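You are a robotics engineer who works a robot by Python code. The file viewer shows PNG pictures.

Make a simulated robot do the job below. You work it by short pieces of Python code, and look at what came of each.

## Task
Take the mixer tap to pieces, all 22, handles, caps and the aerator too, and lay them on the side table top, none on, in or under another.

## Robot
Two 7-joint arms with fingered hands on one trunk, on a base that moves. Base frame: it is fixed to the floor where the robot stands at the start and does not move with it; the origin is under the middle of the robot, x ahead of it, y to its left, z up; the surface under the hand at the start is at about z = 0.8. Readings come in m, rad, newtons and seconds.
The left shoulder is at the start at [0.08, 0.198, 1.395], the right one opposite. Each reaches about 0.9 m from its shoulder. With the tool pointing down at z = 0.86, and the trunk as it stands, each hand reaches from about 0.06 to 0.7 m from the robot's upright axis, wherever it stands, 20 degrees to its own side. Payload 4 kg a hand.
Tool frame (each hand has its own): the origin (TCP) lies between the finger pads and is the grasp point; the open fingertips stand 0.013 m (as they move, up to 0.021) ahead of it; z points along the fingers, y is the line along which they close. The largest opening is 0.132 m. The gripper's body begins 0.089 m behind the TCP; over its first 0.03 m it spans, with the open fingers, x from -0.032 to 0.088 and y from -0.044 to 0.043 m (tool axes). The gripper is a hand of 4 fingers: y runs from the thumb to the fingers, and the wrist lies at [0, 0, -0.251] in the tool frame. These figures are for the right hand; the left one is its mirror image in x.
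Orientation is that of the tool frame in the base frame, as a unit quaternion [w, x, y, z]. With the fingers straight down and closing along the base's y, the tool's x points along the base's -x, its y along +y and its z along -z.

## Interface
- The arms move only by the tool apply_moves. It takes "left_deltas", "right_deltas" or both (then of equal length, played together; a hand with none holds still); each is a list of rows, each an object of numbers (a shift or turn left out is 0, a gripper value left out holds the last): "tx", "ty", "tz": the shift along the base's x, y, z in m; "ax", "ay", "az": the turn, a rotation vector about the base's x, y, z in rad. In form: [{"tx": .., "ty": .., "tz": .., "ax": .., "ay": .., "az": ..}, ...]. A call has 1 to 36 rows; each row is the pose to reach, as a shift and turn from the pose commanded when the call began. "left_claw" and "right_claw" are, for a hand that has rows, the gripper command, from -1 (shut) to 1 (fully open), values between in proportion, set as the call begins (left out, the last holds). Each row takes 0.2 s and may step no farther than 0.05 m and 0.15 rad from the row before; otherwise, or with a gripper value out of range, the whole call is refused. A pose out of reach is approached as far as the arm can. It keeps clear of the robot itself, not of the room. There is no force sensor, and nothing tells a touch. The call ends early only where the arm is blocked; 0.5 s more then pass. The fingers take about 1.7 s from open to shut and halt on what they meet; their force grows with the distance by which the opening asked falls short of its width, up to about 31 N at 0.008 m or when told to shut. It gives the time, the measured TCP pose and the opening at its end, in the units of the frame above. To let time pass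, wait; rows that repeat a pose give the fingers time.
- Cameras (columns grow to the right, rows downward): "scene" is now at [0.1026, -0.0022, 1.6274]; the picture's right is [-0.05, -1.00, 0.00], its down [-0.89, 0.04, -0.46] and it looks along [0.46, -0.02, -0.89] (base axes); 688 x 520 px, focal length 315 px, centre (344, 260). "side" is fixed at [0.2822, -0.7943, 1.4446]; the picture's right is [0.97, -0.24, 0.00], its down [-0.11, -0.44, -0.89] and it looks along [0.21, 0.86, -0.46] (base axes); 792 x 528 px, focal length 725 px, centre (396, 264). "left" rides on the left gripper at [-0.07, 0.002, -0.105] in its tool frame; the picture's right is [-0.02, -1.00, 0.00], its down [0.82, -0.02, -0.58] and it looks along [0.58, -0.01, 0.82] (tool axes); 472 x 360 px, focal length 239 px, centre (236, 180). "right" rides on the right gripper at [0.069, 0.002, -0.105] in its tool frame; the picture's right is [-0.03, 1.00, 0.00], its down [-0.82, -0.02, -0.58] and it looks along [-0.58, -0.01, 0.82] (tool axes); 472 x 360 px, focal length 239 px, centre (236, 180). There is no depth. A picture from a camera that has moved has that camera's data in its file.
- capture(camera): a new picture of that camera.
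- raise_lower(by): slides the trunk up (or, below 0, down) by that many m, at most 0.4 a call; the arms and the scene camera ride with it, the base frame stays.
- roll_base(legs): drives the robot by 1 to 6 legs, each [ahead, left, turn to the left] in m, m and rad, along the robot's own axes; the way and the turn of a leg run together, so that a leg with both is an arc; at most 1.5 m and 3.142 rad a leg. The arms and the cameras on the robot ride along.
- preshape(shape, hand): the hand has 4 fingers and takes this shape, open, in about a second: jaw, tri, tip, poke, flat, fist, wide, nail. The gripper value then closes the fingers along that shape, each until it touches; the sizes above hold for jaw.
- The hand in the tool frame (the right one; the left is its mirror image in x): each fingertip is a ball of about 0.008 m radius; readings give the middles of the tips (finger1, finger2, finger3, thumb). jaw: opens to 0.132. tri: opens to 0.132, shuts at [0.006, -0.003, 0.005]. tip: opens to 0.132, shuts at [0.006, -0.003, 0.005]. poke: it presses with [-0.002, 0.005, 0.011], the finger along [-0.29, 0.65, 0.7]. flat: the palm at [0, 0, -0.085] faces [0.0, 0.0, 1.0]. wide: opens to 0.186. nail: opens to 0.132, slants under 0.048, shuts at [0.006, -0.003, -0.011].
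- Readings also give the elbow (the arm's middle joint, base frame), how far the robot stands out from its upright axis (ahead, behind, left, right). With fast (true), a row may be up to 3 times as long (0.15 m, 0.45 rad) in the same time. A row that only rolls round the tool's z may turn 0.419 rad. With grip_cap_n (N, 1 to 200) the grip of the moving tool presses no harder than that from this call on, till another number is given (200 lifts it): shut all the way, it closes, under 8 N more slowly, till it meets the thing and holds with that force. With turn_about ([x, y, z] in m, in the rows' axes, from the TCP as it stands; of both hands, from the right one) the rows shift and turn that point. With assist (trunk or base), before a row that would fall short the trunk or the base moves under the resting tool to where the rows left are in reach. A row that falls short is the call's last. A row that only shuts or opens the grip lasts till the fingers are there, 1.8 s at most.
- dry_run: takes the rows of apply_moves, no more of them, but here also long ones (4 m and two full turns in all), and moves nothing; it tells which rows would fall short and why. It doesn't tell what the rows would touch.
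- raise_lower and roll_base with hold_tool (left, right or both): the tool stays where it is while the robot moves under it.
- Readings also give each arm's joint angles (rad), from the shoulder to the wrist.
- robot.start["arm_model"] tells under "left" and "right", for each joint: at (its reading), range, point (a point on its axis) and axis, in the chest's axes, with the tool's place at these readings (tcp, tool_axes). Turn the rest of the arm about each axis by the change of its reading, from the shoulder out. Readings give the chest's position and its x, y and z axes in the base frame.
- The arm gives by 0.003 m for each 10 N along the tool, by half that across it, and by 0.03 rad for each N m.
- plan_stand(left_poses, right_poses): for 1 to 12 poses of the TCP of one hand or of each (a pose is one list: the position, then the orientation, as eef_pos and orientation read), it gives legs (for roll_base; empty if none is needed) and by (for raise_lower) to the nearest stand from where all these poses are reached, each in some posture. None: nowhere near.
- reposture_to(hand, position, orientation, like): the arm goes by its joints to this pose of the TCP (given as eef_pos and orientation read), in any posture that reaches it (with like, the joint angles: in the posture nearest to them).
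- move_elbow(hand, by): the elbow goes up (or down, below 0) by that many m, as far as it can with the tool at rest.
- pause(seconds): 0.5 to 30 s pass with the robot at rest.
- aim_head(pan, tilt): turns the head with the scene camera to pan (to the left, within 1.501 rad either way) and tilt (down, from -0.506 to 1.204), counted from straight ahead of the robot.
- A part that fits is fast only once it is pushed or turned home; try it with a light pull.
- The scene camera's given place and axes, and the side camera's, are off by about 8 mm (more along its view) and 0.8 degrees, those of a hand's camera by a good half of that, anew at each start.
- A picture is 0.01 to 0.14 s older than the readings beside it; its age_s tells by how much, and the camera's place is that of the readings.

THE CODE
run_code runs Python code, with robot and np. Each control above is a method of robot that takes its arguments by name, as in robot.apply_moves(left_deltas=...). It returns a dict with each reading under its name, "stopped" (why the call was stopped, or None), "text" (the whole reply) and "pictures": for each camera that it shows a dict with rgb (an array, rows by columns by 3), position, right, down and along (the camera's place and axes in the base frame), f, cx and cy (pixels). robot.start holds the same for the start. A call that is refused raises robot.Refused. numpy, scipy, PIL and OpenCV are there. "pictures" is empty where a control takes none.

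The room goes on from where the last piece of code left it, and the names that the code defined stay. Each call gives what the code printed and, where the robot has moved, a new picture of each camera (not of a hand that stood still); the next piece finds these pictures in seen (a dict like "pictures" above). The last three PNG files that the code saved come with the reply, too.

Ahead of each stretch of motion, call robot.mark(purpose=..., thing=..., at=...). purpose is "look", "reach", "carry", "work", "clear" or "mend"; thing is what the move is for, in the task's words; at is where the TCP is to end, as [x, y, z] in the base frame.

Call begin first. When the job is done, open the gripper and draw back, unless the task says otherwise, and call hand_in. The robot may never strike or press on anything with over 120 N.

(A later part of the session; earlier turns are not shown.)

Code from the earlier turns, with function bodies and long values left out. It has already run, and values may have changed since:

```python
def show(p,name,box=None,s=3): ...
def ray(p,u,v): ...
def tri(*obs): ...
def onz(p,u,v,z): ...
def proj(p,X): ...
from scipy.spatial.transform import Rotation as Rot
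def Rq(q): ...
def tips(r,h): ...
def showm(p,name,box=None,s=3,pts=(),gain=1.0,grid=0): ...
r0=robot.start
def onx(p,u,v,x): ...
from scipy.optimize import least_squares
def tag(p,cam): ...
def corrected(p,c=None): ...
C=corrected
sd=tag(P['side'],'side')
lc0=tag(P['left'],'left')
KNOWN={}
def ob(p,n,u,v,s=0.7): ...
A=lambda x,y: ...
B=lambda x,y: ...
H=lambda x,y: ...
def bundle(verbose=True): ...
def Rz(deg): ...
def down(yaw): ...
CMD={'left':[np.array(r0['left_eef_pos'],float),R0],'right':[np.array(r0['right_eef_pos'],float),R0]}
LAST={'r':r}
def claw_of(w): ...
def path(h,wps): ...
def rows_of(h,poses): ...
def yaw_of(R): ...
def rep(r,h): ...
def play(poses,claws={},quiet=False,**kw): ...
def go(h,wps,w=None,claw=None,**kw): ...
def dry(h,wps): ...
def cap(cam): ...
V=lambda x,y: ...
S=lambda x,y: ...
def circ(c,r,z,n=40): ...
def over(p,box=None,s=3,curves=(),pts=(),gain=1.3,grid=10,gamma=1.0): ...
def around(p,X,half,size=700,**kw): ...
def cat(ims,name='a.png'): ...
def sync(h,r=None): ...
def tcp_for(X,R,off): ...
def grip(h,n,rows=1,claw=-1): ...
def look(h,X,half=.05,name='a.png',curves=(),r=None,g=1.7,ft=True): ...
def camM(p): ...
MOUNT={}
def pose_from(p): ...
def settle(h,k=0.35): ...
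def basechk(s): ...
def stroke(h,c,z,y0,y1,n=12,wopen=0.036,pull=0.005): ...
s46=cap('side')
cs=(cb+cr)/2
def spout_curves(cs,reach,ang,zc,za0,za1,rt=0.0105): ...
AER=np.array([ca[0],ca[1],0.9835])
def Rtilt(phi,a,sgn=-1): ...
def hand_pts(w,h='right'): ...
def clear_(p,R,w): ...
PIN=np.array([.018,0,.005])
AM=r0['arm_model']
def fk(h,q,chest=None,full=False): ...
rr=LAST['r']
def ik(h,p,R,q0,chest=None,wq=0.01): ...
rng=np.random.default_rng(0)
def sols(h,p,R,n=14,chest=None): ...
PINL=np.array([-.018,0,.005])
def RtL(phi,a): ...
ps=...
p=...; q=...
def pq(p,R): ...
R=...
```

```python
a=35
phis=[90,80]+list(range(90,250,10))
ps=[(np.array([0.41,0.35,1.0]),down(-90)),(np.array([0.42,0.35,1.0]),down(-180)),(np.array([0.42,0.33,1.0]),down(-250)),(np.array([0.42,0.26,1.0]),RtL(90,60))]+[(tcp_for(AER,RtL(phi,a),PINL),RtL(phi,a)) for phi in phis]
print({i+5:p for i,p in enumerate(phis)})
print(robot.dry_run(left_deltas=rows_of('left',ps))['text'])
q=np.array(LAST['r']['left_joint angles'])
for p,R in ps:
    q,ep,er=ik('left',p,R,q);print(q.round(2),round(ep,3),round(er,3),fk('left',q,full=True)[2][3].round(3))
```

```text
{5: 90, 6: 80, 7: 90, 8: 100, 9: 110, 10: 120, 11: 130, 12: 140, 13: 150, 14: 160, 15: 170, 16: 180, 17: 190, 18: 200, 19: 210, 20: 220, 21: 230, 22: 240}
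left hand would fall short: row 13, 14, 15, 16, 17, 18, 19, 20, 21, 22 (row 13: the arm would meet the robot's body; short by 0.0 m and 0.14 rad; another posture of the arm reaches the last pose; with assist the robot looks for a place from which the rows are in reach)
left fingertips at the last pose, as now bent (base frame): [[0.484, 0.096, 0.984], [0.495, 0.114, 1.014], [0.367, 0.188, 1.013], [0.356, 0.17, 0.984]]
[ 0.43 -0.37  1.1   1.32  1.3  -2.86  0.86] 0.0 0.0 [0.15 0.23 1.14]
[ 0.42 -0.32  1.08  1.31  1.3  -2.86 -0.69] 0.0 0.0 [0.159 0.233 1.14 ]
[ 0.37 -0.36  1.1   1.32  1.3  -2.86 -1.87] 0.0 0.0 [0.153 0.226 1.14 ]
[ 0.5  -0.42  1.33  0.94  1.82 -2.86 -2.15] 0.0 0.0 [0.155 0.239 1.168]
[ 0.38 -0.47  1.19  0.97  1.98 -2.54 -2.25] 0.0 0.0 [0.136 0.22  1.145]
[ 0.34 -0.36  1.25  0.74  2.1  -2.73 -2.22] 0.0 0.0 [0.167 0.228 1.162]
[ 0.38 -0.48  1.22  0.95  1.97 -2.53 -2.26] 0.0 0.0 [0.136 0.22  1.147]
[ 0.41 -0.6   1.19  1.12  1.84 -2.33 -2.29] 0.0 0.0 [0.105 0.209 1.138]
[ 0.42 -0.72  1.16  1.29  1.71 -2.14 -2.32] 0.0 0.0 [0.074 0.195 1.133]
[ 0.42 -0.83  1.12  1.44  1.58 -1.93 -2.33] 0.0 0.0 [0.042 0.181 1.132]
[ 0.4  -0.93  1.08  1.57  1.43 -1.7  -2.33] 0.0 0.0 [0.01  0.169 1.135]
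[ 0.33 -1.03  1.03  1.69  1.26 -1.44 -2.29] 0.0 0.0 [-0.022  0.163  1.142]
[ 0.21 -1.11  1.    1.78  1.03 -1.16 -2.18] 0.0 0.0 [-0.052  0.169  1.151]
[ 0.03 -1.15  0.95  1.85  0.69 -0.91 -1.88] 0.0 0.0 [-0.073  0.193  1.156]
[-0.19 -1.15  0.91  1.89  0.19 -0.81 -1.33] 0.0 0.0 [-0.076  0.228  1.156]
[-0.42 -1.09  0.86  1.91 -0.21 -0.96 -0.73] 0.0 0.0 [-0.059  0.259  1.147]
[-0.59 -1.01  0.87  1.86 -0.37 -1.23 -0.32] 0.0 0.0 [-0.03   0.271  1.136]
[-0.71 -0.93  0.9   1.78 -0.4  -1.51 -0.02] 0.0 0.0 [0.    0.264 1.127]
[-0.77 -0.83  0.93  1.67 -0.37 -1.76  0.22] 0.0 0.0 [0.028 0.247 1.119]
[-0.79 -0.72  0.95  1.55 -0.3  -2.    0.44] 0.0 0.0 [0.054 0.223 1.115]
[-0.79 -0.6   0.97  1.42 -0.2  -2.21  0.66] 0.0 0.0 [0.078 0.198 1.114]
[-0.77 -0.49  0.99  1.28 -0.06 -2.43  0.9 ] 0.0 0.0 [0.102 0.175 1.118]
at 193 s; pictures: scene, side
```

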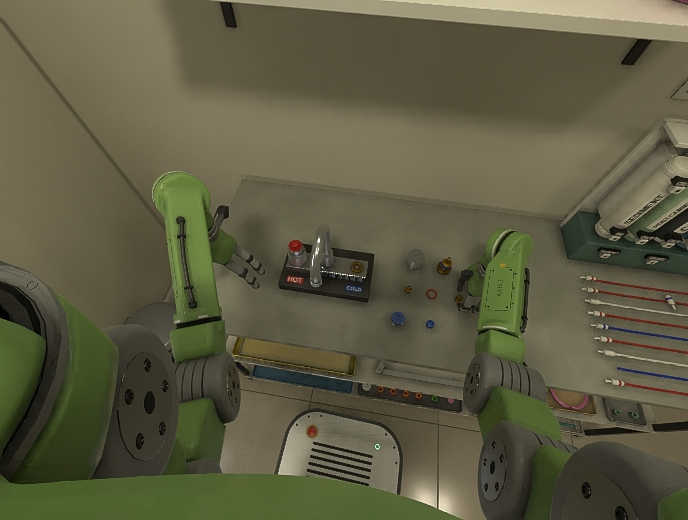

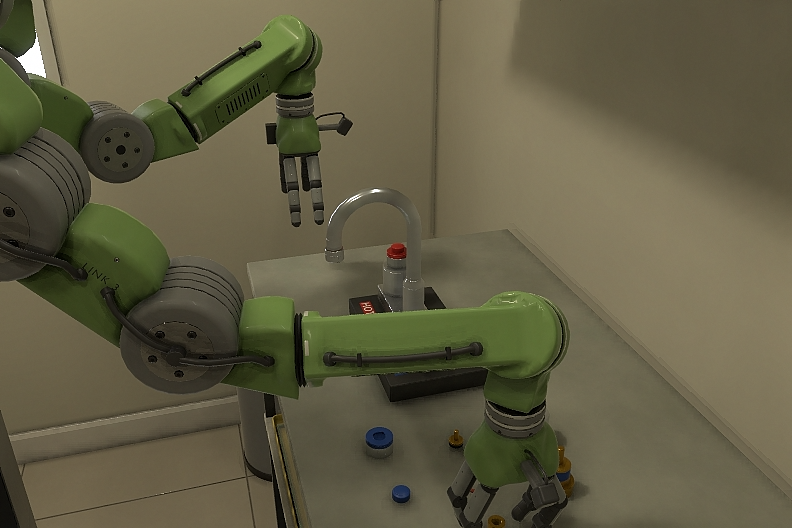

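```python
print(robot.plan_stand(left_poses=[pq(tcp_for(AER,RtL(phi,35),PINL),RtL(phi,35)) for phi in np.linspace(85,260,12)])['text'])
ch=np.array(LAST['r']['chest position'])
for dx,dy in((-0.17,0),(-0.2,-0.06)):
    print(dx,dy)
    q=np.array([0.38,-0.47,1.19,0.97,1.98,-2.54,-2.25])
    for phi in range(85,275,20):
        R=RtL(phi,35)
        for _ in range(2): q,ep,er=ik('left',tcp_for(AER,R,PINL),R,q,ch+[dx,dy,0])
        print(phi,q.round(2),round(ep,3),round(er,3),(fk('left',q,ch+[dx,dy,0],full=True)[2][3]-[dx,dy,0]).round(3))
for uv in [(247.5,262),(507.3,229),(310,527)]: print(onz(C(sd),*uv,0.8))
```

```text
legs: [[0.0, 0.075, 0.0]]
by: 0.0
-0.17 0
85 [ 0.25  0.51  0.51  0.51  1.77 -2.3  -2.53] 0.0 0.0 [0.315 0.258 1.193]
105 [ 0.27  0.14  0.69  0.86  1.64 -2.03 -2.37] 0.0 0.0 [0.244 0.244 1.143]
125 [ 0.25 -0.14  0.76  1.16  1.4  -1.69 -2.24] 0.0 0.0 [0.18  0.223 1.115]
145 [ 0.15 -0.34  0.79  1.38  1.05 -1.33 -2.02] 0.0 0.0 [0.127 0.204 1.102]
165 [-0.04 -0.45  0.79  1.5   0.52 -1.06 -1.56] 0.0 0.0 [0.095 0.197 1.099]
185 [-0.25 -0.42  0.74  1.52 -0.04 -1.11 -0.86] 0.0 0.0 [0.099 0.192 1.096]
205 [-0.42 -0.27  0.71  1.4  -0.32 -1.42 -0.27] 0.0 0.0 [0.133 0.173 1.098]
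225 [-0.5  -0.04  0.65  1.19 -0.36 -1.78  0.21] 0.0 0.0 [0.183 0.14  1.112]
245 [-0.52  0.24  0.55  0.9  -0.24 -2.12  0.67] 0.0 0.0 [0.24  0.105 1.142]
265 [-0.49  0.62  0.36  0.53 -0.02 -2.37  1.17] 0.0 0.0 [0.307 0.077 1.198]
-0.2 -0.06
85 [ 0.34  1.03 -0.04  0.35  1.65 -2.21 -2.79] 0.0 0.0 [0.366 0.298 1.249]
105 [ 0.37  0.48  0.28  0.91  1.7  -2.12 -2.39] 0.0 0.0 [0.283 0.276 1.151]
125 [ 0.36  0.19  0.37  1.25  1.49 -1.82 -2.23] 0.0 0.0 [0.221 0.251 1.109]
145 [ 0.29 -0.02  0.4   1.49  1.17 -1.49 -2.04] 0.0 0.0 [0.169 0.224 1.087]
165 [ 0.14 -0.15  0.42  1.64  0.71 -1.2  -1.68] 0.0 0.0 [0.132 0.205 1.078]
185 [-0.06 -0.17  0.4   1.69  0.16 -1.13 -1.09] 0.0 0.0 [0.124 0.195 1.076]
205 [-0.24 -0.07  0.37  1.61 -0.22 -1.35 -0.48] 0.0 0.0 [0.149 0.181 1.079]
225 [-0.35  0.11  0.33  1.41 -0.34 -1.68  0.02] 0.0 0.0 [0.195 0.156 1.094]
245 [-0.38  0.37  0.26  1.13 -0.3  -2.    0.48] 0.0 0.0 [0.253 0.128 1.125]
265 [-0.37  0.71  0.11  0.74 -0.13 -2.25  0.98] 0.0 0.0 [0.32  0.105 1.183]
[0.3048 0.5044 0.8   ]
[0.8585 0.5256 0.8   ]
[ 0.3301 -0.1878  0.8   ]
at 193 s; pictures: scene, side
```

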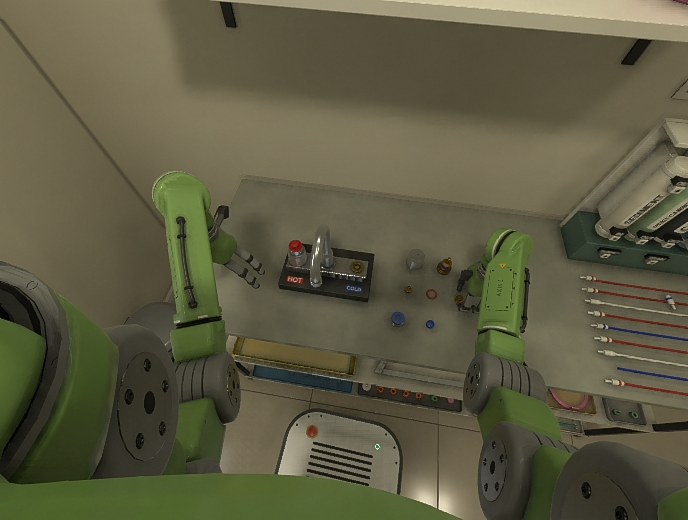

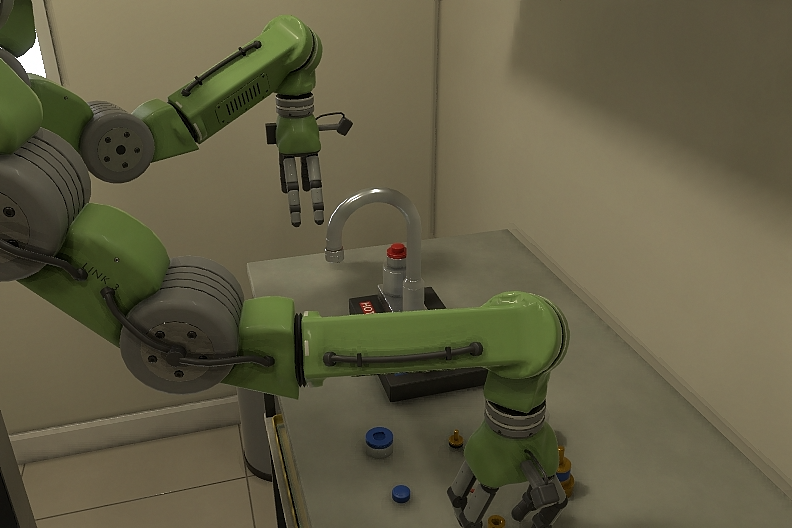

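```python
print(onz(C(lc0),225,263,0.0))
robot.mark(purpose="reach",thing="aerator",at=[0.42,0.12,0.995])
pl=[(CMD['left'][0].copy(),down(-y)) for y in np.linspace(22.5,270,12)]
pr=path('right',[(CMD['right'][0]+[0,0,.04],None,0.014),([0.50,-0.33,0.95],None,0.015)])
r=play({'left':pl,'right':pr},{'left':claw_of(0.05)})
r=robot.roll_base(legs=[[-0.13,0,0]]);LAST['r']=r
sync('left');sync('right')
print(r['text'])
a=35
phis=list(range(85,275,10))
ps=[(np.array([0.36,0.27,1.0]),RtL(110,60))]+[(tcp_for(AER,RtL(phi,a),PINL),RtL(phi,a)) for phi in phis]
print({i+2:p for i,p in enumerate(phis)})
print(robot.dry_run(left_deltas=rows_of('left',ps))['text'])
```

```text
[-1.0575  0.3882  0.    ]
t196.7 left pos [0.3993 0.3428 0.9868] err(mm) [-2.1 -0.5  0. ] rot err(deg) [ 0.2  0.3 -0.2] yaw 89.8 w 0.05 j7 -2.442 stop None
t196.7 right pos [ 0.4988 -0.3299  0.9499] err(mm) [-1.2  0.1 -0.1] rot err(deg) [ 0.2 -0.1 -0.3] yaw 92.4 w 0.0358 j7 -1.332 stop None
t: 198.7
left_eef_pos: [0.2659, 0.3435, 0.9889]
left_orientation: [0.0, 0.708, -0.706, -0.001]
left_gripper_width: 0.05
left_shape: jaw
left_fingertips: [[-0.0172, 0.0334, 0.0044], [0.0174, 0.0332, 0.0045], [0.018, -0.0329, 0.005], [-0.0178, -0.0332, 0.0061]]
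left_joint angles: [0.424, -0.435, 1.077, 1.358, 1.126, -2.676, -2.44]
left_elbow: [0.0037, 0.2198, 1.1461]
right_eef_pos: [0.368, -0.3275, 0.951]
right_orientation: [-0.001, 0.723, -0.691, -0.001]
right_gripper_width: 0.0358
right_shape: jaw
right_fingertips: [[0.0178, 0.0255, 0.0049], [-0.0192, 0.0263, 0.0053], [-0.0175, -0.0262, 0.0045], [0.0181, -0.0254, 0.0049]]
right_joint angles: [0.307, 0.068, 0.569, 1.293, 2.161, 2.499, -1.33]
right_elbow: [0.08, -0.238, 1.1276]
trunk travel left (down, up): [-0.819, 0.021]
robot x, y, heading: [-0.1293, -0.0002, 0.0]
stands out: [0.565, 0.275, 0.437, 0.424]
chest position: [-0.1316, 0.0011, 1.4096]
chest axes: [[1.0, 0.0039, 0.0001], [-0.0039, 1.0, 0.0001], [-0.0001, -0.0001, 1.0]]
head pan, tilt: [0.199, 1.002]
{2: 85, 3: 95, 4: 105, 5: 115, 6: 125, 7: 135, 8: 145, 9: 155, 10: 165, 11: 175, 12: 185, 13: 195, 14: 205, 15: 215, 16: 225, 17: 235, 18: 245, 19: 255, 20: 265}
every row is in reach
left fingertips at the last pose, as now bent (base frame): [[0.456, 0.131, 0.982], [0.457, 0.152, 1.011], [0.392, 0.158, 1.011], [0.39, 0.138, 0.981]]
at 199 s; pictures: scene, right, left, side
```

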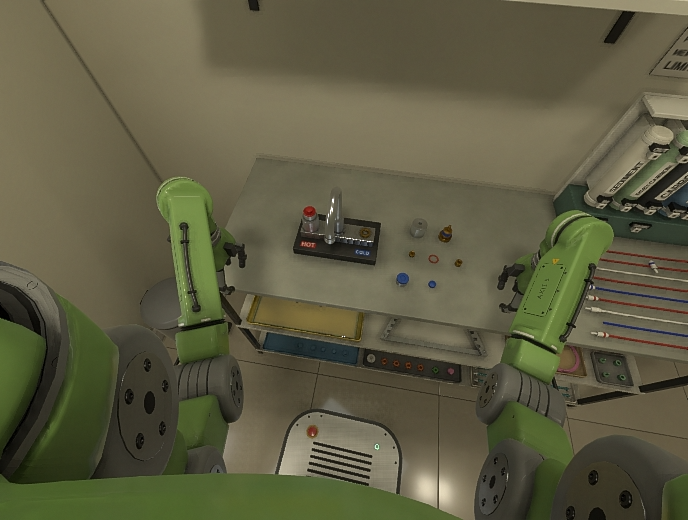

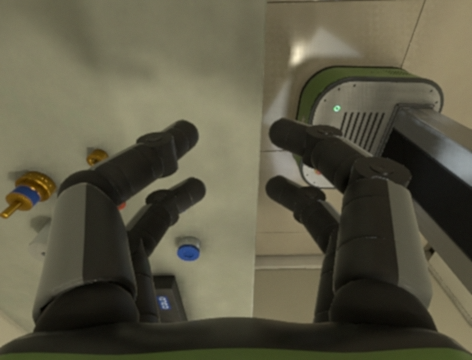

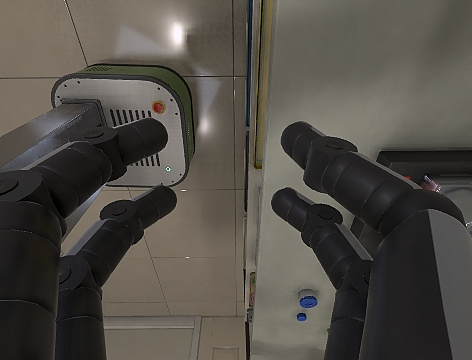

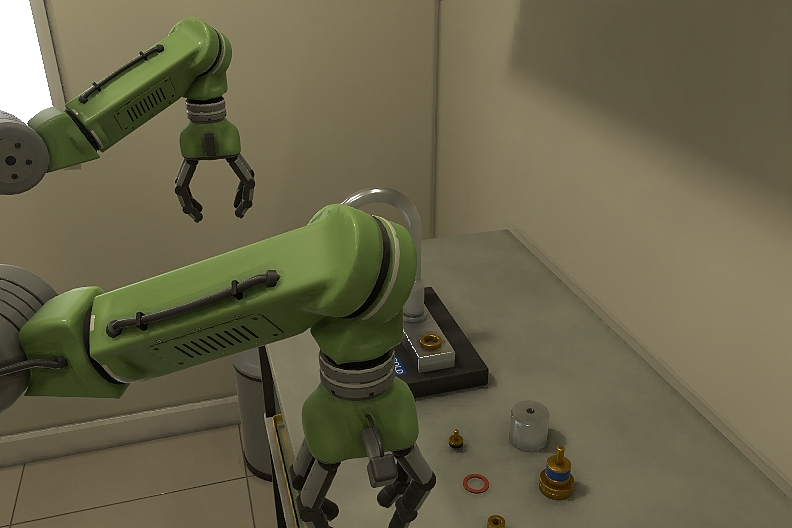

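```python
l1=cap('left');rl1=LAST['r']
def aer_pose(phi,back=0.0,dz=0.0,a=35,A_=None):
    A_=AER if A_ is None else A_
    R=RtL(phi,a);ph=np.radians(phi)
    return (tcp_for(A_+[back*np.cos(ph),back*np.sin(ph),dz],R,PINL),R)
pl=path('left',[(aer_pose(150,0.08)[0],aer_pose(150)[1]),aer_pose(180,0.06)])
pr=path('right',[([0.31,-0.42,0.87],None,0.012)])
r=play({'left':pl,'right':pr},{'left':claw_of(0.045)})
l2=cap('left');s47=cap('side');rl2=r
cat([over(l2,None,3,pts=list(tips(r,'left'))+[AER],gain=1.4,grid=20)],'a.png')
cat([over(l1,(120,100,330,240),6,pts=list(tips(rl1,'left')),gain=1.8,grid=10)],'b.png')
```

```text
STOPPED t: 201.7
left_eef_pos: [0.3583, 0.1738, 0.9983]
left_orientation: [0.117, 0.861, -0.237, 0.434]
left_gripper_width: 0.0447
left_shape: jaw
left_fingertips: [[-0.0176, 0.0305, 0.0044], [0.0183, 0.0301, 0.0047], [0.0178, -0.0309, 0.005], [-0.0172, -0.0309, 0.005]]
left_joint angles: [0.318, -0.691, 0.773, 1.724, 1.114, -1.403, -2.089]
left_elbow: [-0.1059, 0.1786, 1.1115]
right_eef_pos: [0.3209, -0.4036, 0.8821]
right_orientation: [-0.001, 0.723, -0.691, -0.002]
right_gripper_width: 0.0358
right_shape: jaw
right_fingertips: [[0.0178, 0.0255, 0.0049], [-0.0192, 0.0263, 0.0053], [-0.0175, -0.0262, 0.0045], [0.0181, -0.0254, 0.0049]]
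right_joint angles: [0.513, 0.033, 0.471, 1.271, 2.356, 2.22, -1.342]
right_elbow: [0.052, -0.2526, 1.1104]
left joints allow a turn about the tool's z of: [0.873, -0.349]
right joints allow a turn about the tool's z of: [4.363, -1.745]
trunk travel left (down, up): [-0.815, 0.025]
robot x, y, heading: [-0.129, -0.0002, 0.0]
stands out: [0.531, 0.275, 0.331, 0.5]
chest position: [-0.1292, -0.0007, 1.4067]
chest axes: [[1.0, 0.0039, -0.0019], [-0.0039, 1.0, 0.0], [0.0019, 0.0, 1.0]]
head pan, tilt: [0.199, 1.002]
stopped in row 12 (left hand): the arm was blocked (arm near the robot's body); the commanded pose is now the measured one
t201.7 left pos [0.3583 0.1738 0.9983] err(mm) [-9.4 39.9 -2.8] rot err(deg) [  0.7   1.5 -30.7] yaw 149.0 w 0.0447 j7 -2.089 stop stopped in row 12 (left hand): the arm was blocked (arm near the robot's body); the commanded pose is now the measured one
t201.7 right pos [ 0.3209 -0.4036  0.8821] err(mm) [10.9 16.4 12.1] rot err(deg) [0.1 0.1 0. ] yaw 92.6 w 0.0358 j7 -1.342 stop stopped in row 12 (left hand): the arm was blocked (arm near the robot's body); the commanded pose is now the measured one
at 202 s; pictures: scene, right, left, side, a.png, b.png
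```

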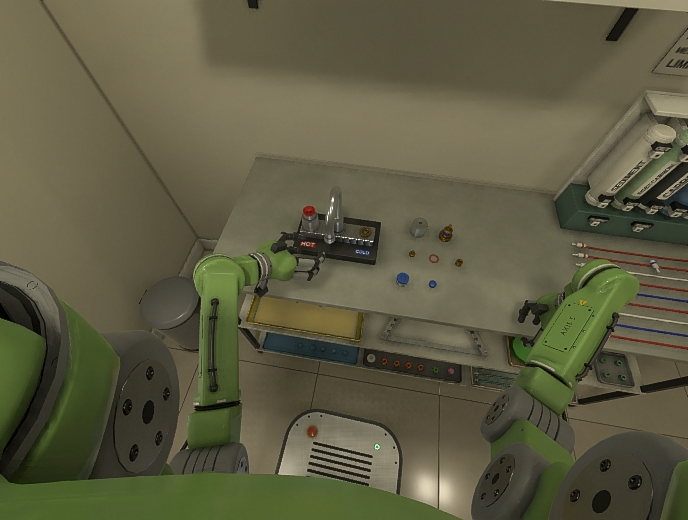

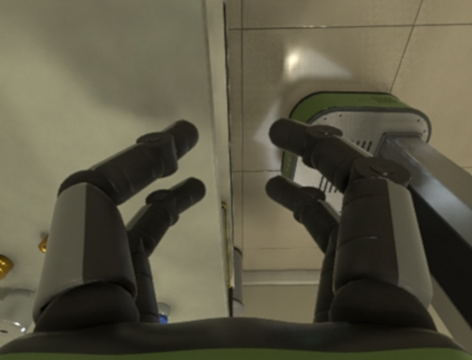

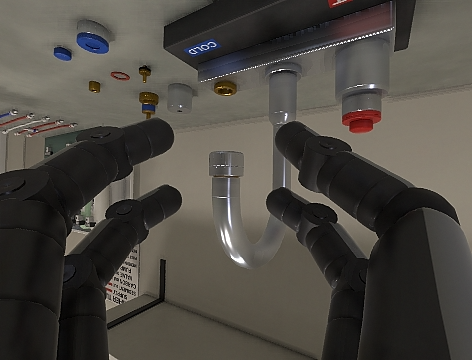

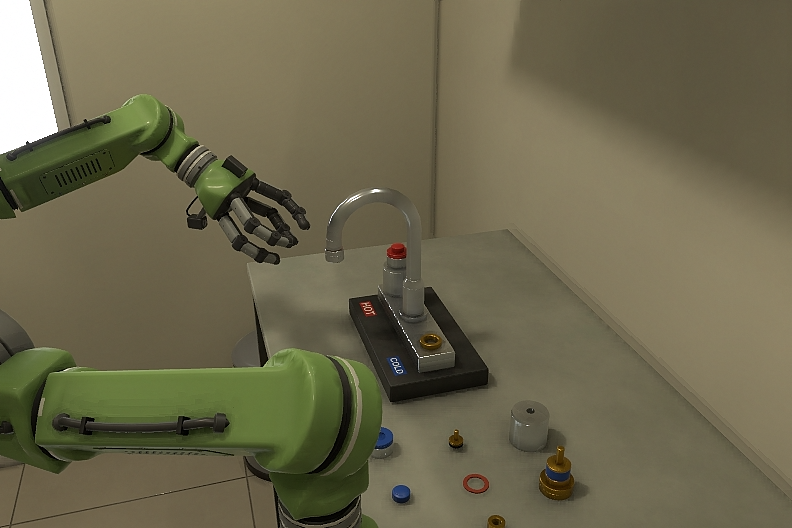

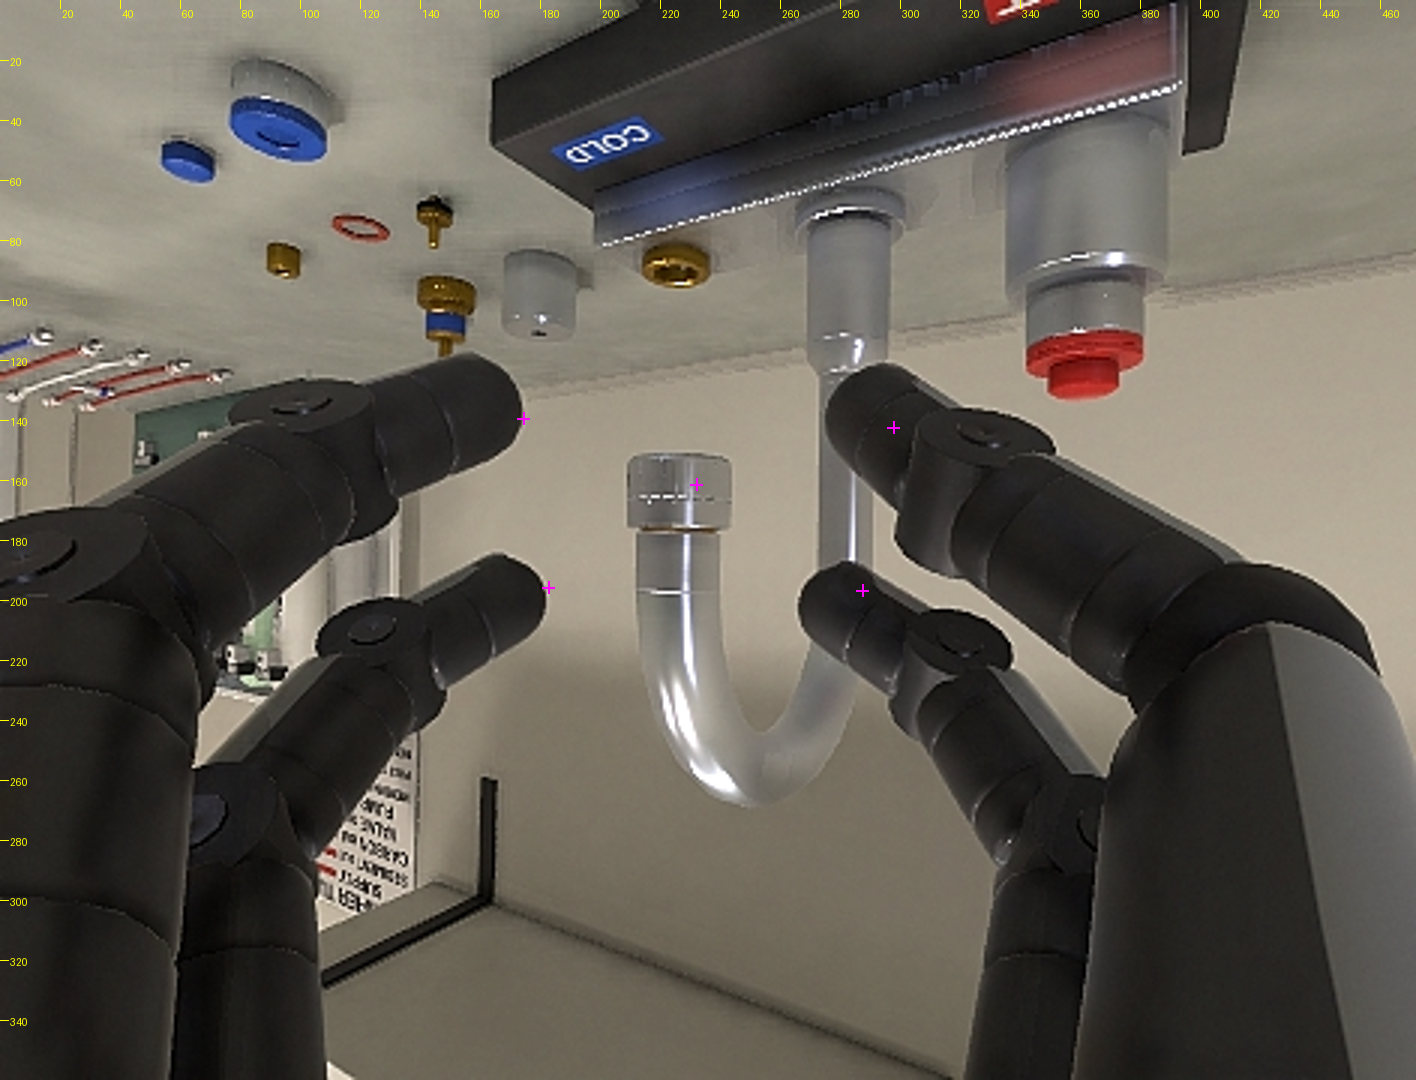

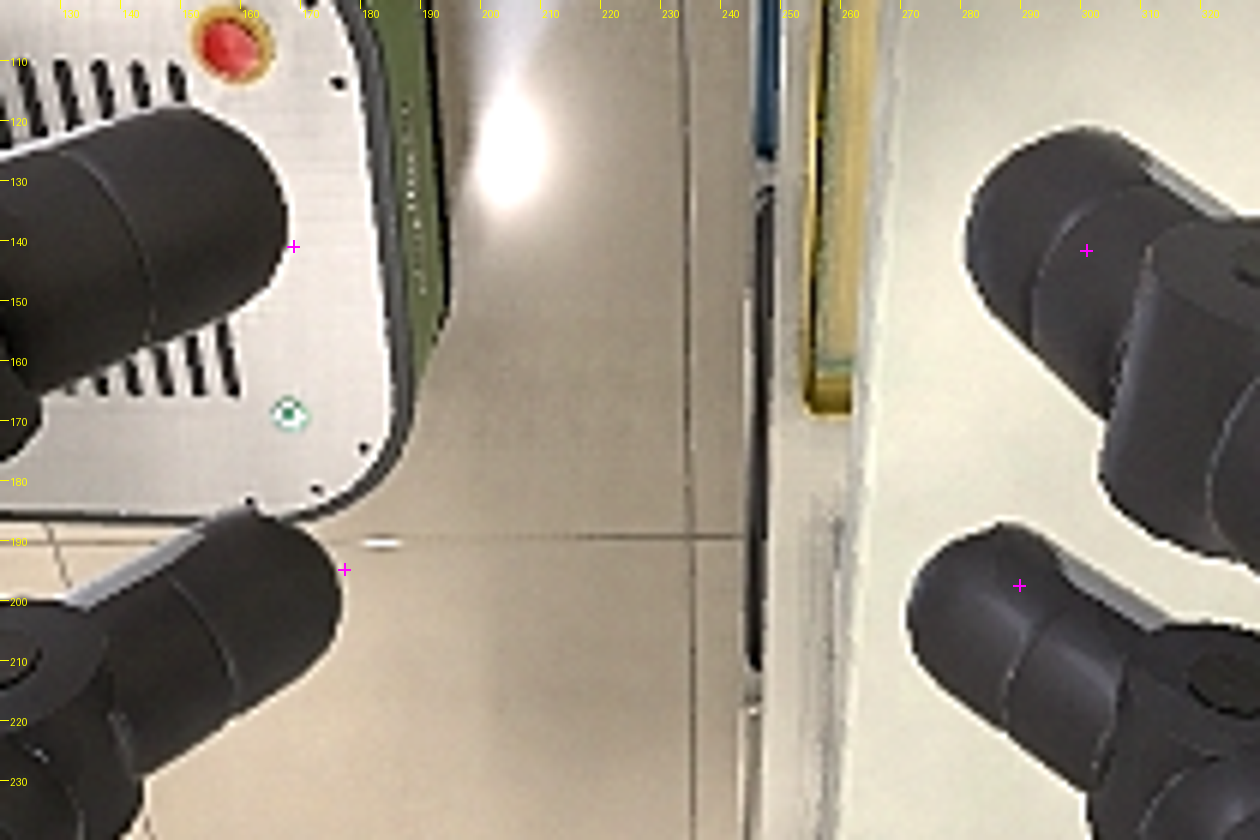

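```python
# left-camera fingertip observations are expressed through the picture's own pose
MOUNT['left']=(np.array([-0.0697,0.0018,-0.1048]),MOUNT['left'][1])
def tipobs(p,name,w,uvs,s=1.0):
    x,R=pose_from(p);y=w/2+0.008
    sg=1 if p['cam']=='right' else -1
    loc={'nl':[.018*sg,-y*sg,.005],'nr':[.018*sg,y*sg,.005],'fl':[-.018*sg,-y*sg,.005],'fr':[-.018*sg,y*sg,.005]}
    for k,uv in uvs.items():
        KNOWN[name+k]=x+R.apply(loc[k]);ob(p,name+k,*uv,s)
tipobs(l2,'L2',0.045,{'nl':(156.7,135.3),'nr':(293,138.3),'fl':(167.3,199.3),'fr':(281,202)})
tipobs(l1,'L1',0.050,{'nl':(150.3,135.8),'nr':(298.8,138.8),'fl':(162.3,200),'fr':(285.7,202.2)})
for n,uv in {'red':(361,127.3),'bFRt':(164,48.3),'bFRb':(164,26.7),'yFRt':(198.3,81.5),'yFLt':(394.5,27.5)}.items(): ob(l2,n,*uv,1.0)
ob(l2,'aerT',226.5,175.2,0.7);ob(s46,'aerT',334.3,249.6,0.5)
ob(l2,'aerB',226.5,152.3,0.7);ob(s46,'aerB',334.6,258.8,0.5)
PT=bundle()
print(pose_from(l2)[0],rl2['left_eef_pos'])
ca=(PT['aerT'][:2]+PT['aerB'][:2])/2
cva=[circ(ca,.0135,PT['aerT'][2]),circ(ca,.0135,PT['aerB'][2])]
cat([around(l2,[*ca,.985],.03,gain=1.5,curves=cva),around(s47,[0.39,0.15,1.0],.07,gain=1.6,curves=cva,pts=tips(rl2,'left'))],'a.png')
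cat([around(l2,[*ca,.99],.03,gain=1.5,size=800),around(l2,[*cs,.885],.04,gain=1.5,size=800)],'b.png')
```

```text
scene [-0.0278  0.0119 -0.0084  0.0007  0.0001 -0.0056]
side [-0.0064  0.0051  0.0028 -0.0024 -0.0078 -0.0064]
left [ 0.0011  0.0046 -0.0012  0.005  -0.0024  0.0131]
right [-0.0078  0.001  -0.0009  0.0018  0.0016 -0.0069]
aerB [0.4213 0.1359 0.975 ]
aerT [0.4218 0.1355 0.992 ]
bBRt [0.6205 0.013  0.8321]
bFLt [0.4642 0.2675 0.8274]
bFRb [0.4739 0.0081 0.8031]
bFRt [0.4739 0.0084 0.8302]
blue [0.5455 0.0544 0.9397]
kb [ 0.4363 -0.0801  0.8303]
red [0.5383 0.2248 0.9393]
tBL [0.8642 0.5374 0.7946]
yBRt [0.5742 0.0262 0.859 ]
yFLt [0.5121 0.2513 0.858 ]
yFRt [0.5194 0.0254 0.8594]
res side red [-0.5  1.3]
res side blue [0.  1.6]
res right T1_3 [1.5 1.5]
res right kb [-1.1 -0.2]
res side aerT [ 0.1 -0.9]
[0.35889323 0.17390379 0.99697648] [0.3583, 0.1738, 0.9983]
at 202 s; pictures: a.png, b.png
```

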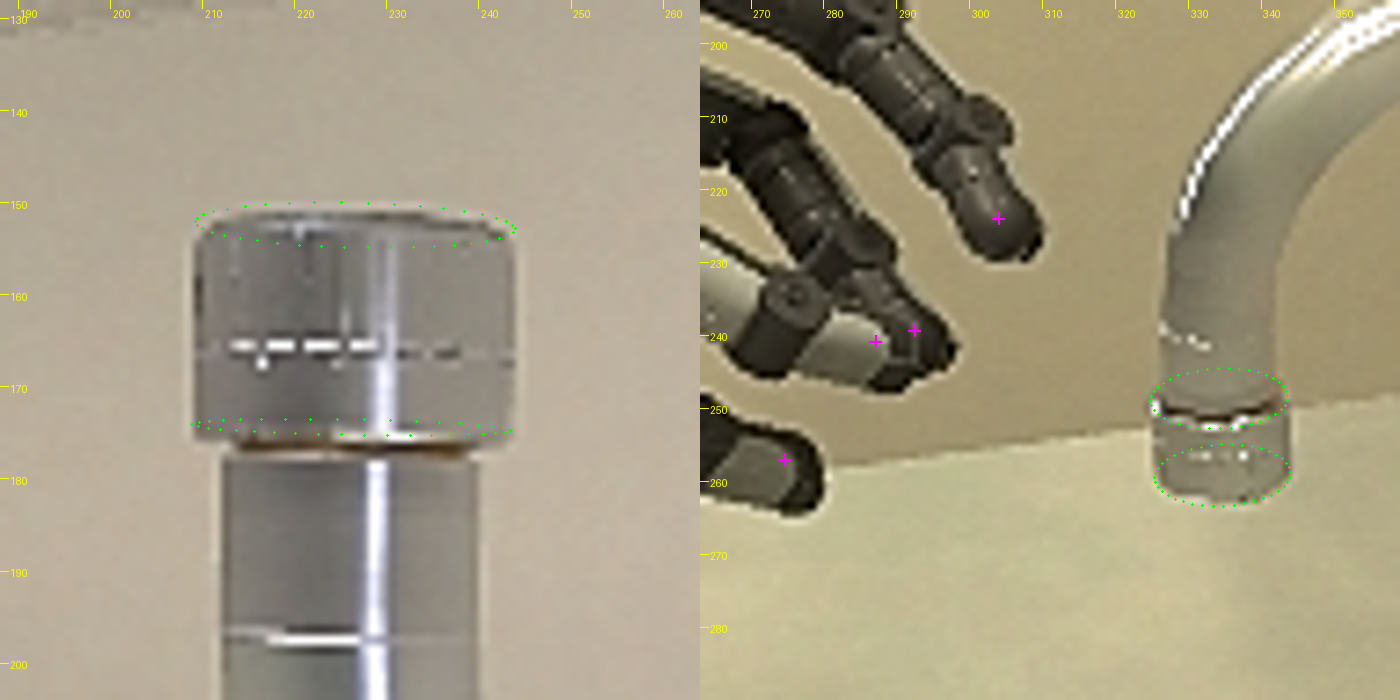

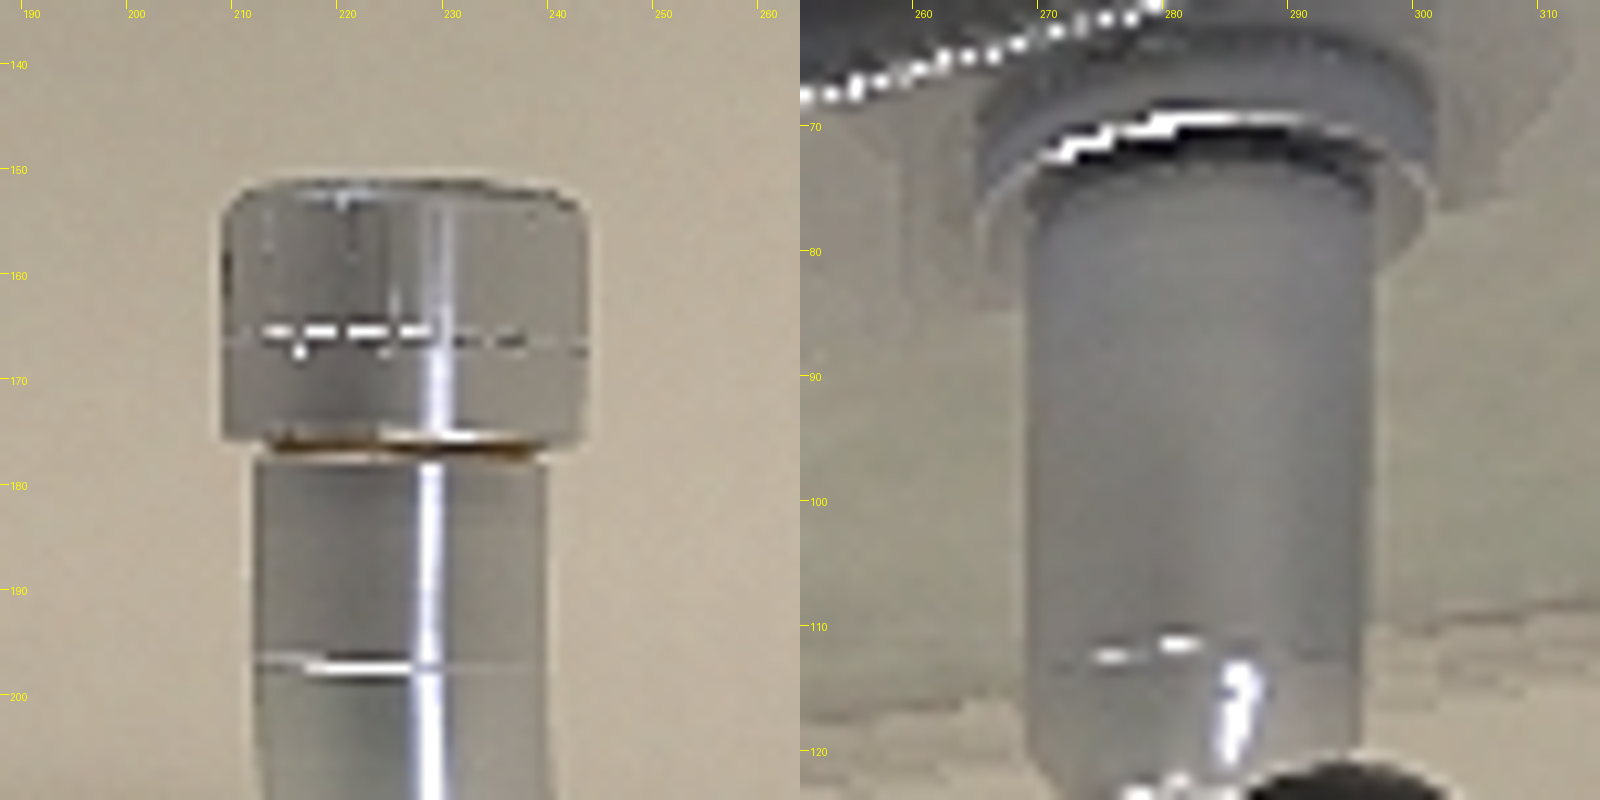

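```python
AER=np.array([0.4215,0.1352,0.983])
def swing(p0,p1,dz0=0,dz1=0,step=8,A_=None):
    n=int(np.ceil(abs(p1-p0)/step))
    return [aer_pose(p0+(p1-p0)*i/n,0,dz0+(dz1-dz0)*i/n,A_=A_) for i in range(1,n+1)]
pl=path('left',[(*aer_pose(150,0.02),0.025),(*aer_pose(152,0.0),0.01)])
sw=swing(152,260)
t=robot.dry_run(left_deltas=rows_of('left',pl+sw))['text'];print(t)
if 'every row' in t:
    r=play({'left':pl})
    l3=cap('left');rl3=r
    cat([around(l3,AER,.04,gain=1.5,curves=cva,pts=tips(r,'left')),around(cap('side'),AER,.06,gain=1.6,curves=cva,pts=tips(r,'left'))],'a.png')
    print(pose_from(l3)[0].round(4),CMD['left'][0].round(4))
```

```text
every row is in reach
left fingertips at the last pose, as now bent (base frame): [[0.451, 0.129, 0.983], [0.454, 0.15, 1.012], [0.395, 0.16, 1.012], [0.391, 0.14, 0.983]]
t203.8 left pos [0.4279 0.1336 1.0014] err(mm) [0.9 1.3 0.8] rot err(deg) [ 0.  -0.  -0.2] yaw 151.8 w 0.0447 j7 -1.932 stop None
[0.4288 0.1329 1.0009] [0.427  0.1323 1.0006]
at 204 s; pictures: scene, left, side, a.png
```

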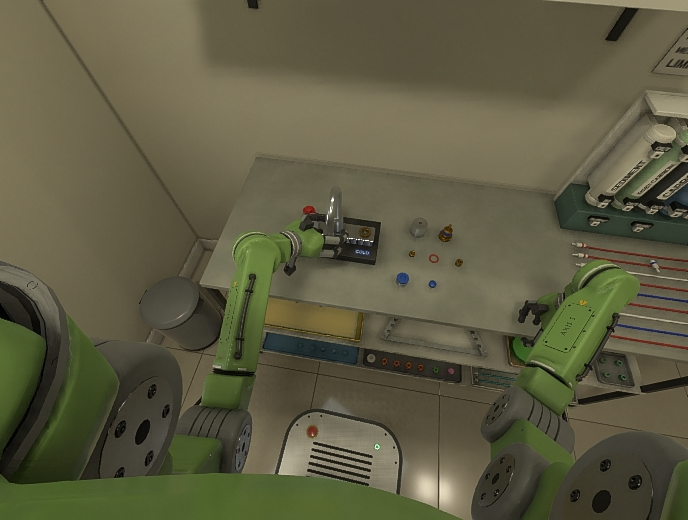

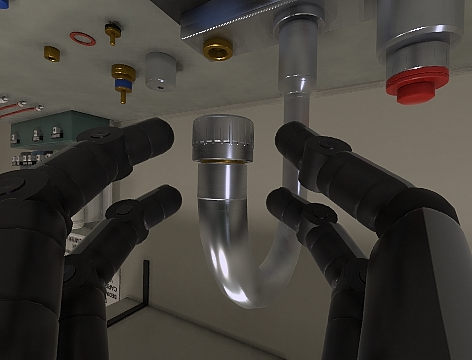

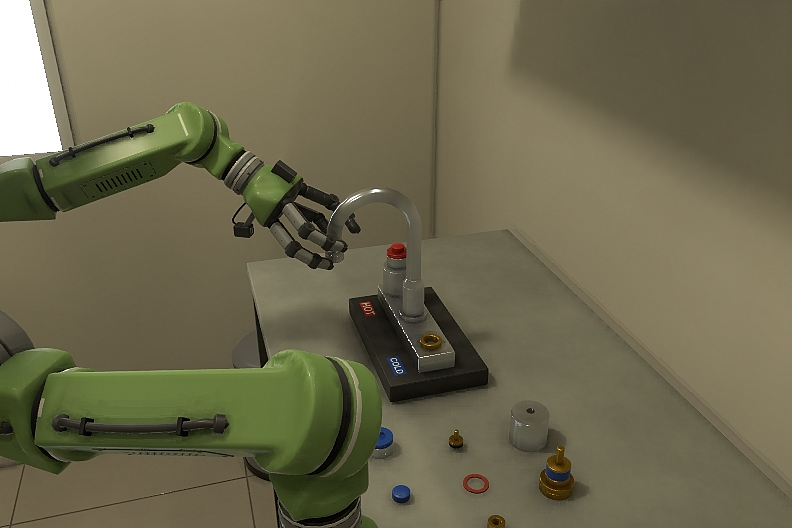

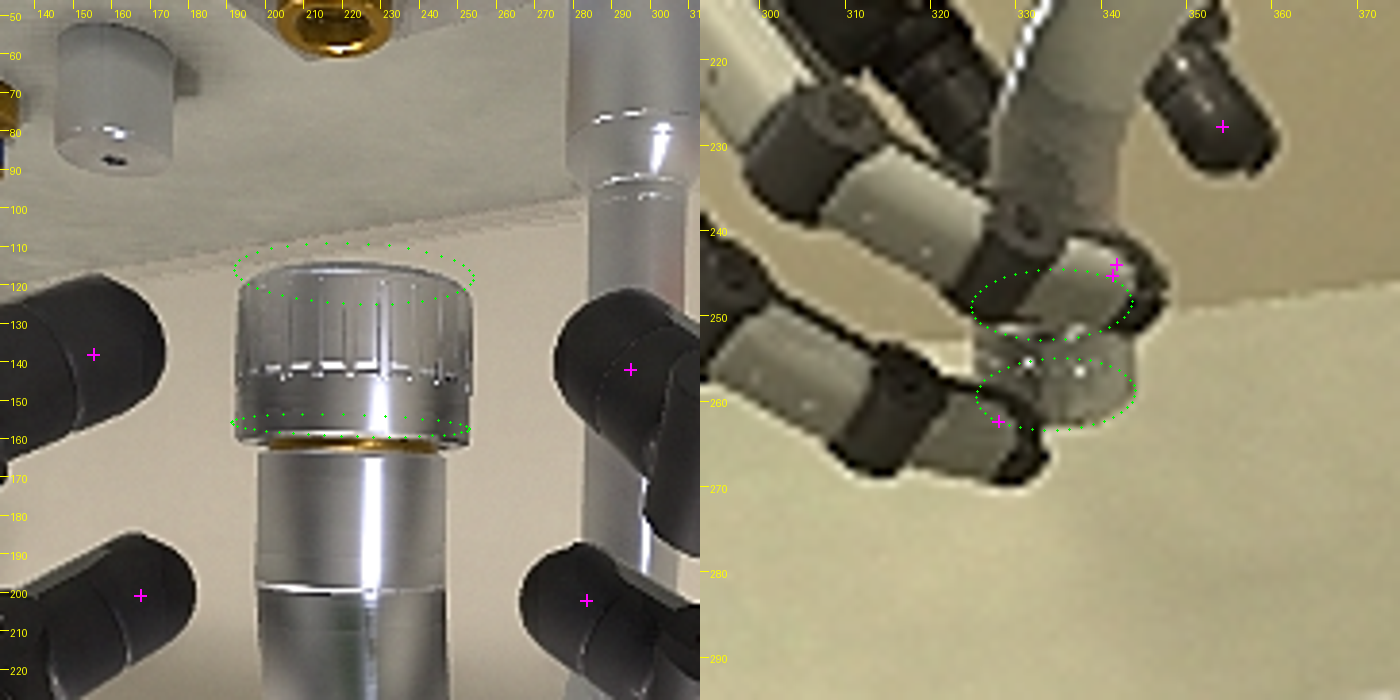

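```python
CMD['left'][0]+=[0.001,0.0007,0.0]
AER[2]=0.9835
r=play({'left':swing(152,260)})
l4=cap('left');rl4=r
cat([around(l4,AER,.04,gain=1.5,curves=cva,pts=tips(r,'left')),around(cap('side'),AER,.06,gain=1.6,curves=cva,pts=tips(r,'left'))],'a.png')
print(pose_from(l4)[0].round(4),CMD['left'][0].round(4))
```

```text
t207.2 left pos [0.4206 0.1388 1.0019] err(mm) [-2.  -2.5  0.8] rot err(deg) [ 0.3 -0.1 -0.1] yaw -100.1 w 0.0447 j7 1.11 stop None
[0.4214 0.1406 1.001 ] [0.4226 0.1413 1.0011]
at 207 s; pictures: scene, left, side, a.png
```

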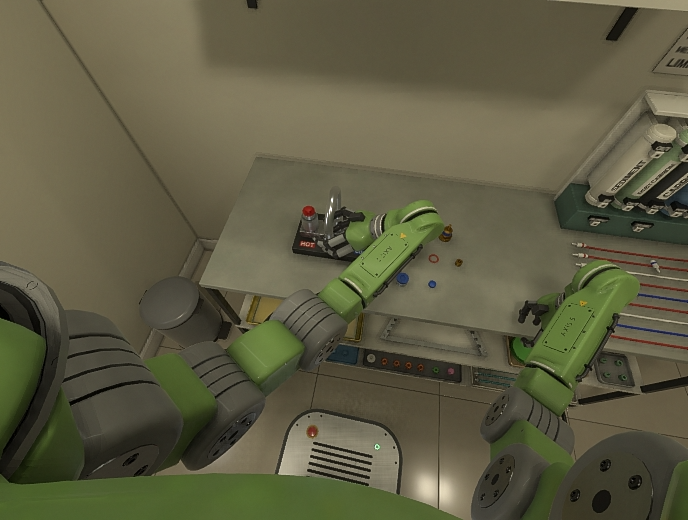

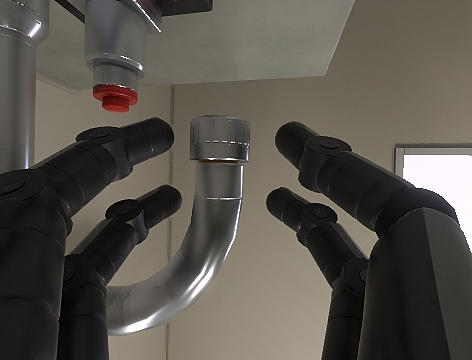

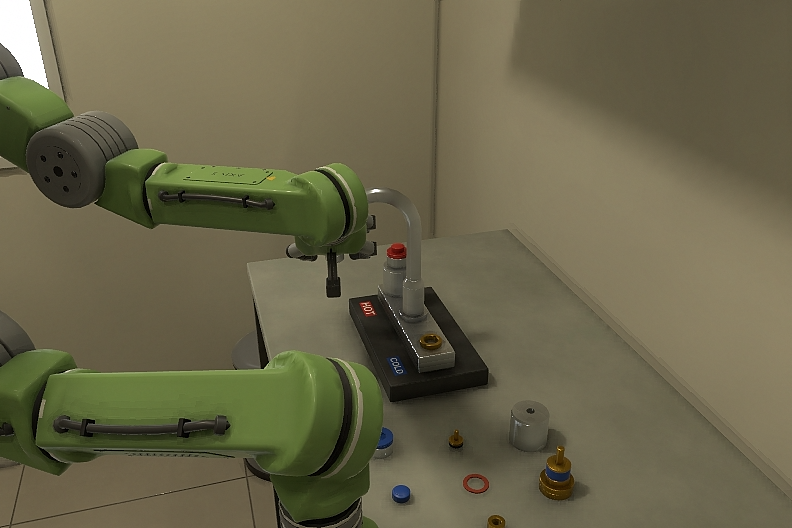

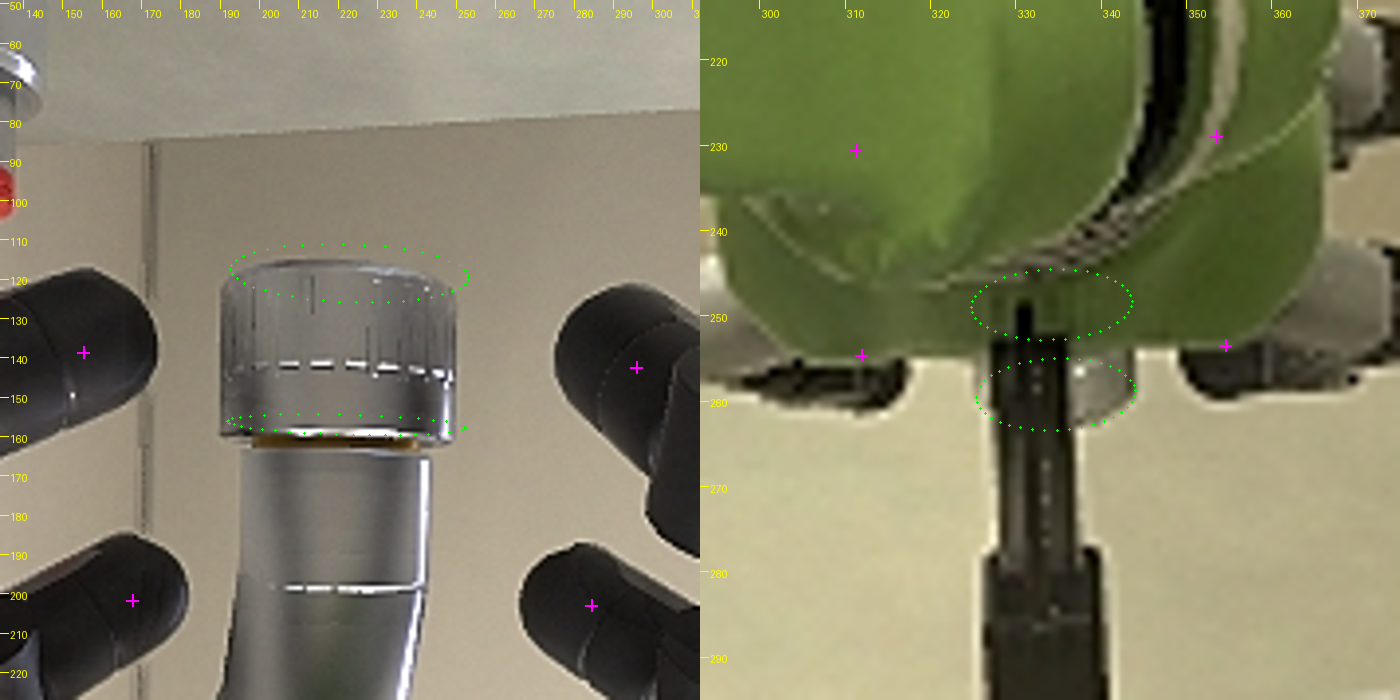

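```python
CMD['left'][0]-=[0.0014,0.0012,0.0]
robot.mark(purpose="work",thing="aerator",at=list(aer_pose(85)[0]))
r=play({'left':[aer_pose(260)]},{'left':claw_of(0.034)},quiet=True)
r=play({'left':[aer_pose(260)]},{'left':claw_of(0.018)},grip_cap_n=26)
print(r['left_fingertips'])
l5=cap('left')
r=play({'left':swing(260,228,step=5.4)})
print(r['left_fingertips'])
l6=cap('left')
cat([over(l5,(175,100,275,200),7,gain=1.6),over(l6,(175,100,275,200),7,gain=1.6)],'a.png')
```

```text
t209.1 left pos [0.4219 0.1415 1.0012] err(mm) [-0.7  0.2  0.1] rot err(deg) [-0.   0.2 -0.2] yaw -100.4 w 0.021 j7 1.098 stop None
[[-0.018, 0.0189, 0.0037], [0.018, 0.0057, 0.0013], [0.019, -0.0049, -0.0002], [-0.0188, -0.017, 0.0048]]
t210.7 left pos [0.4255 0.1384 1.0006] err(mm) [-0.2 -1.4 -0.5] rot err(deg) [-0.3  0.7  0. ] yaw -132.4 w 0.0204 j7 0.326 stop None
[[-0.0183, 0.0194, 0.0047], [0.0186, 0.0071, 0.0023], [0.0185, -0.006, 0.0013], [-0.0188, -0.017, 0.0048]]
at 211 s; pictures: scene, left, side, a.png
```

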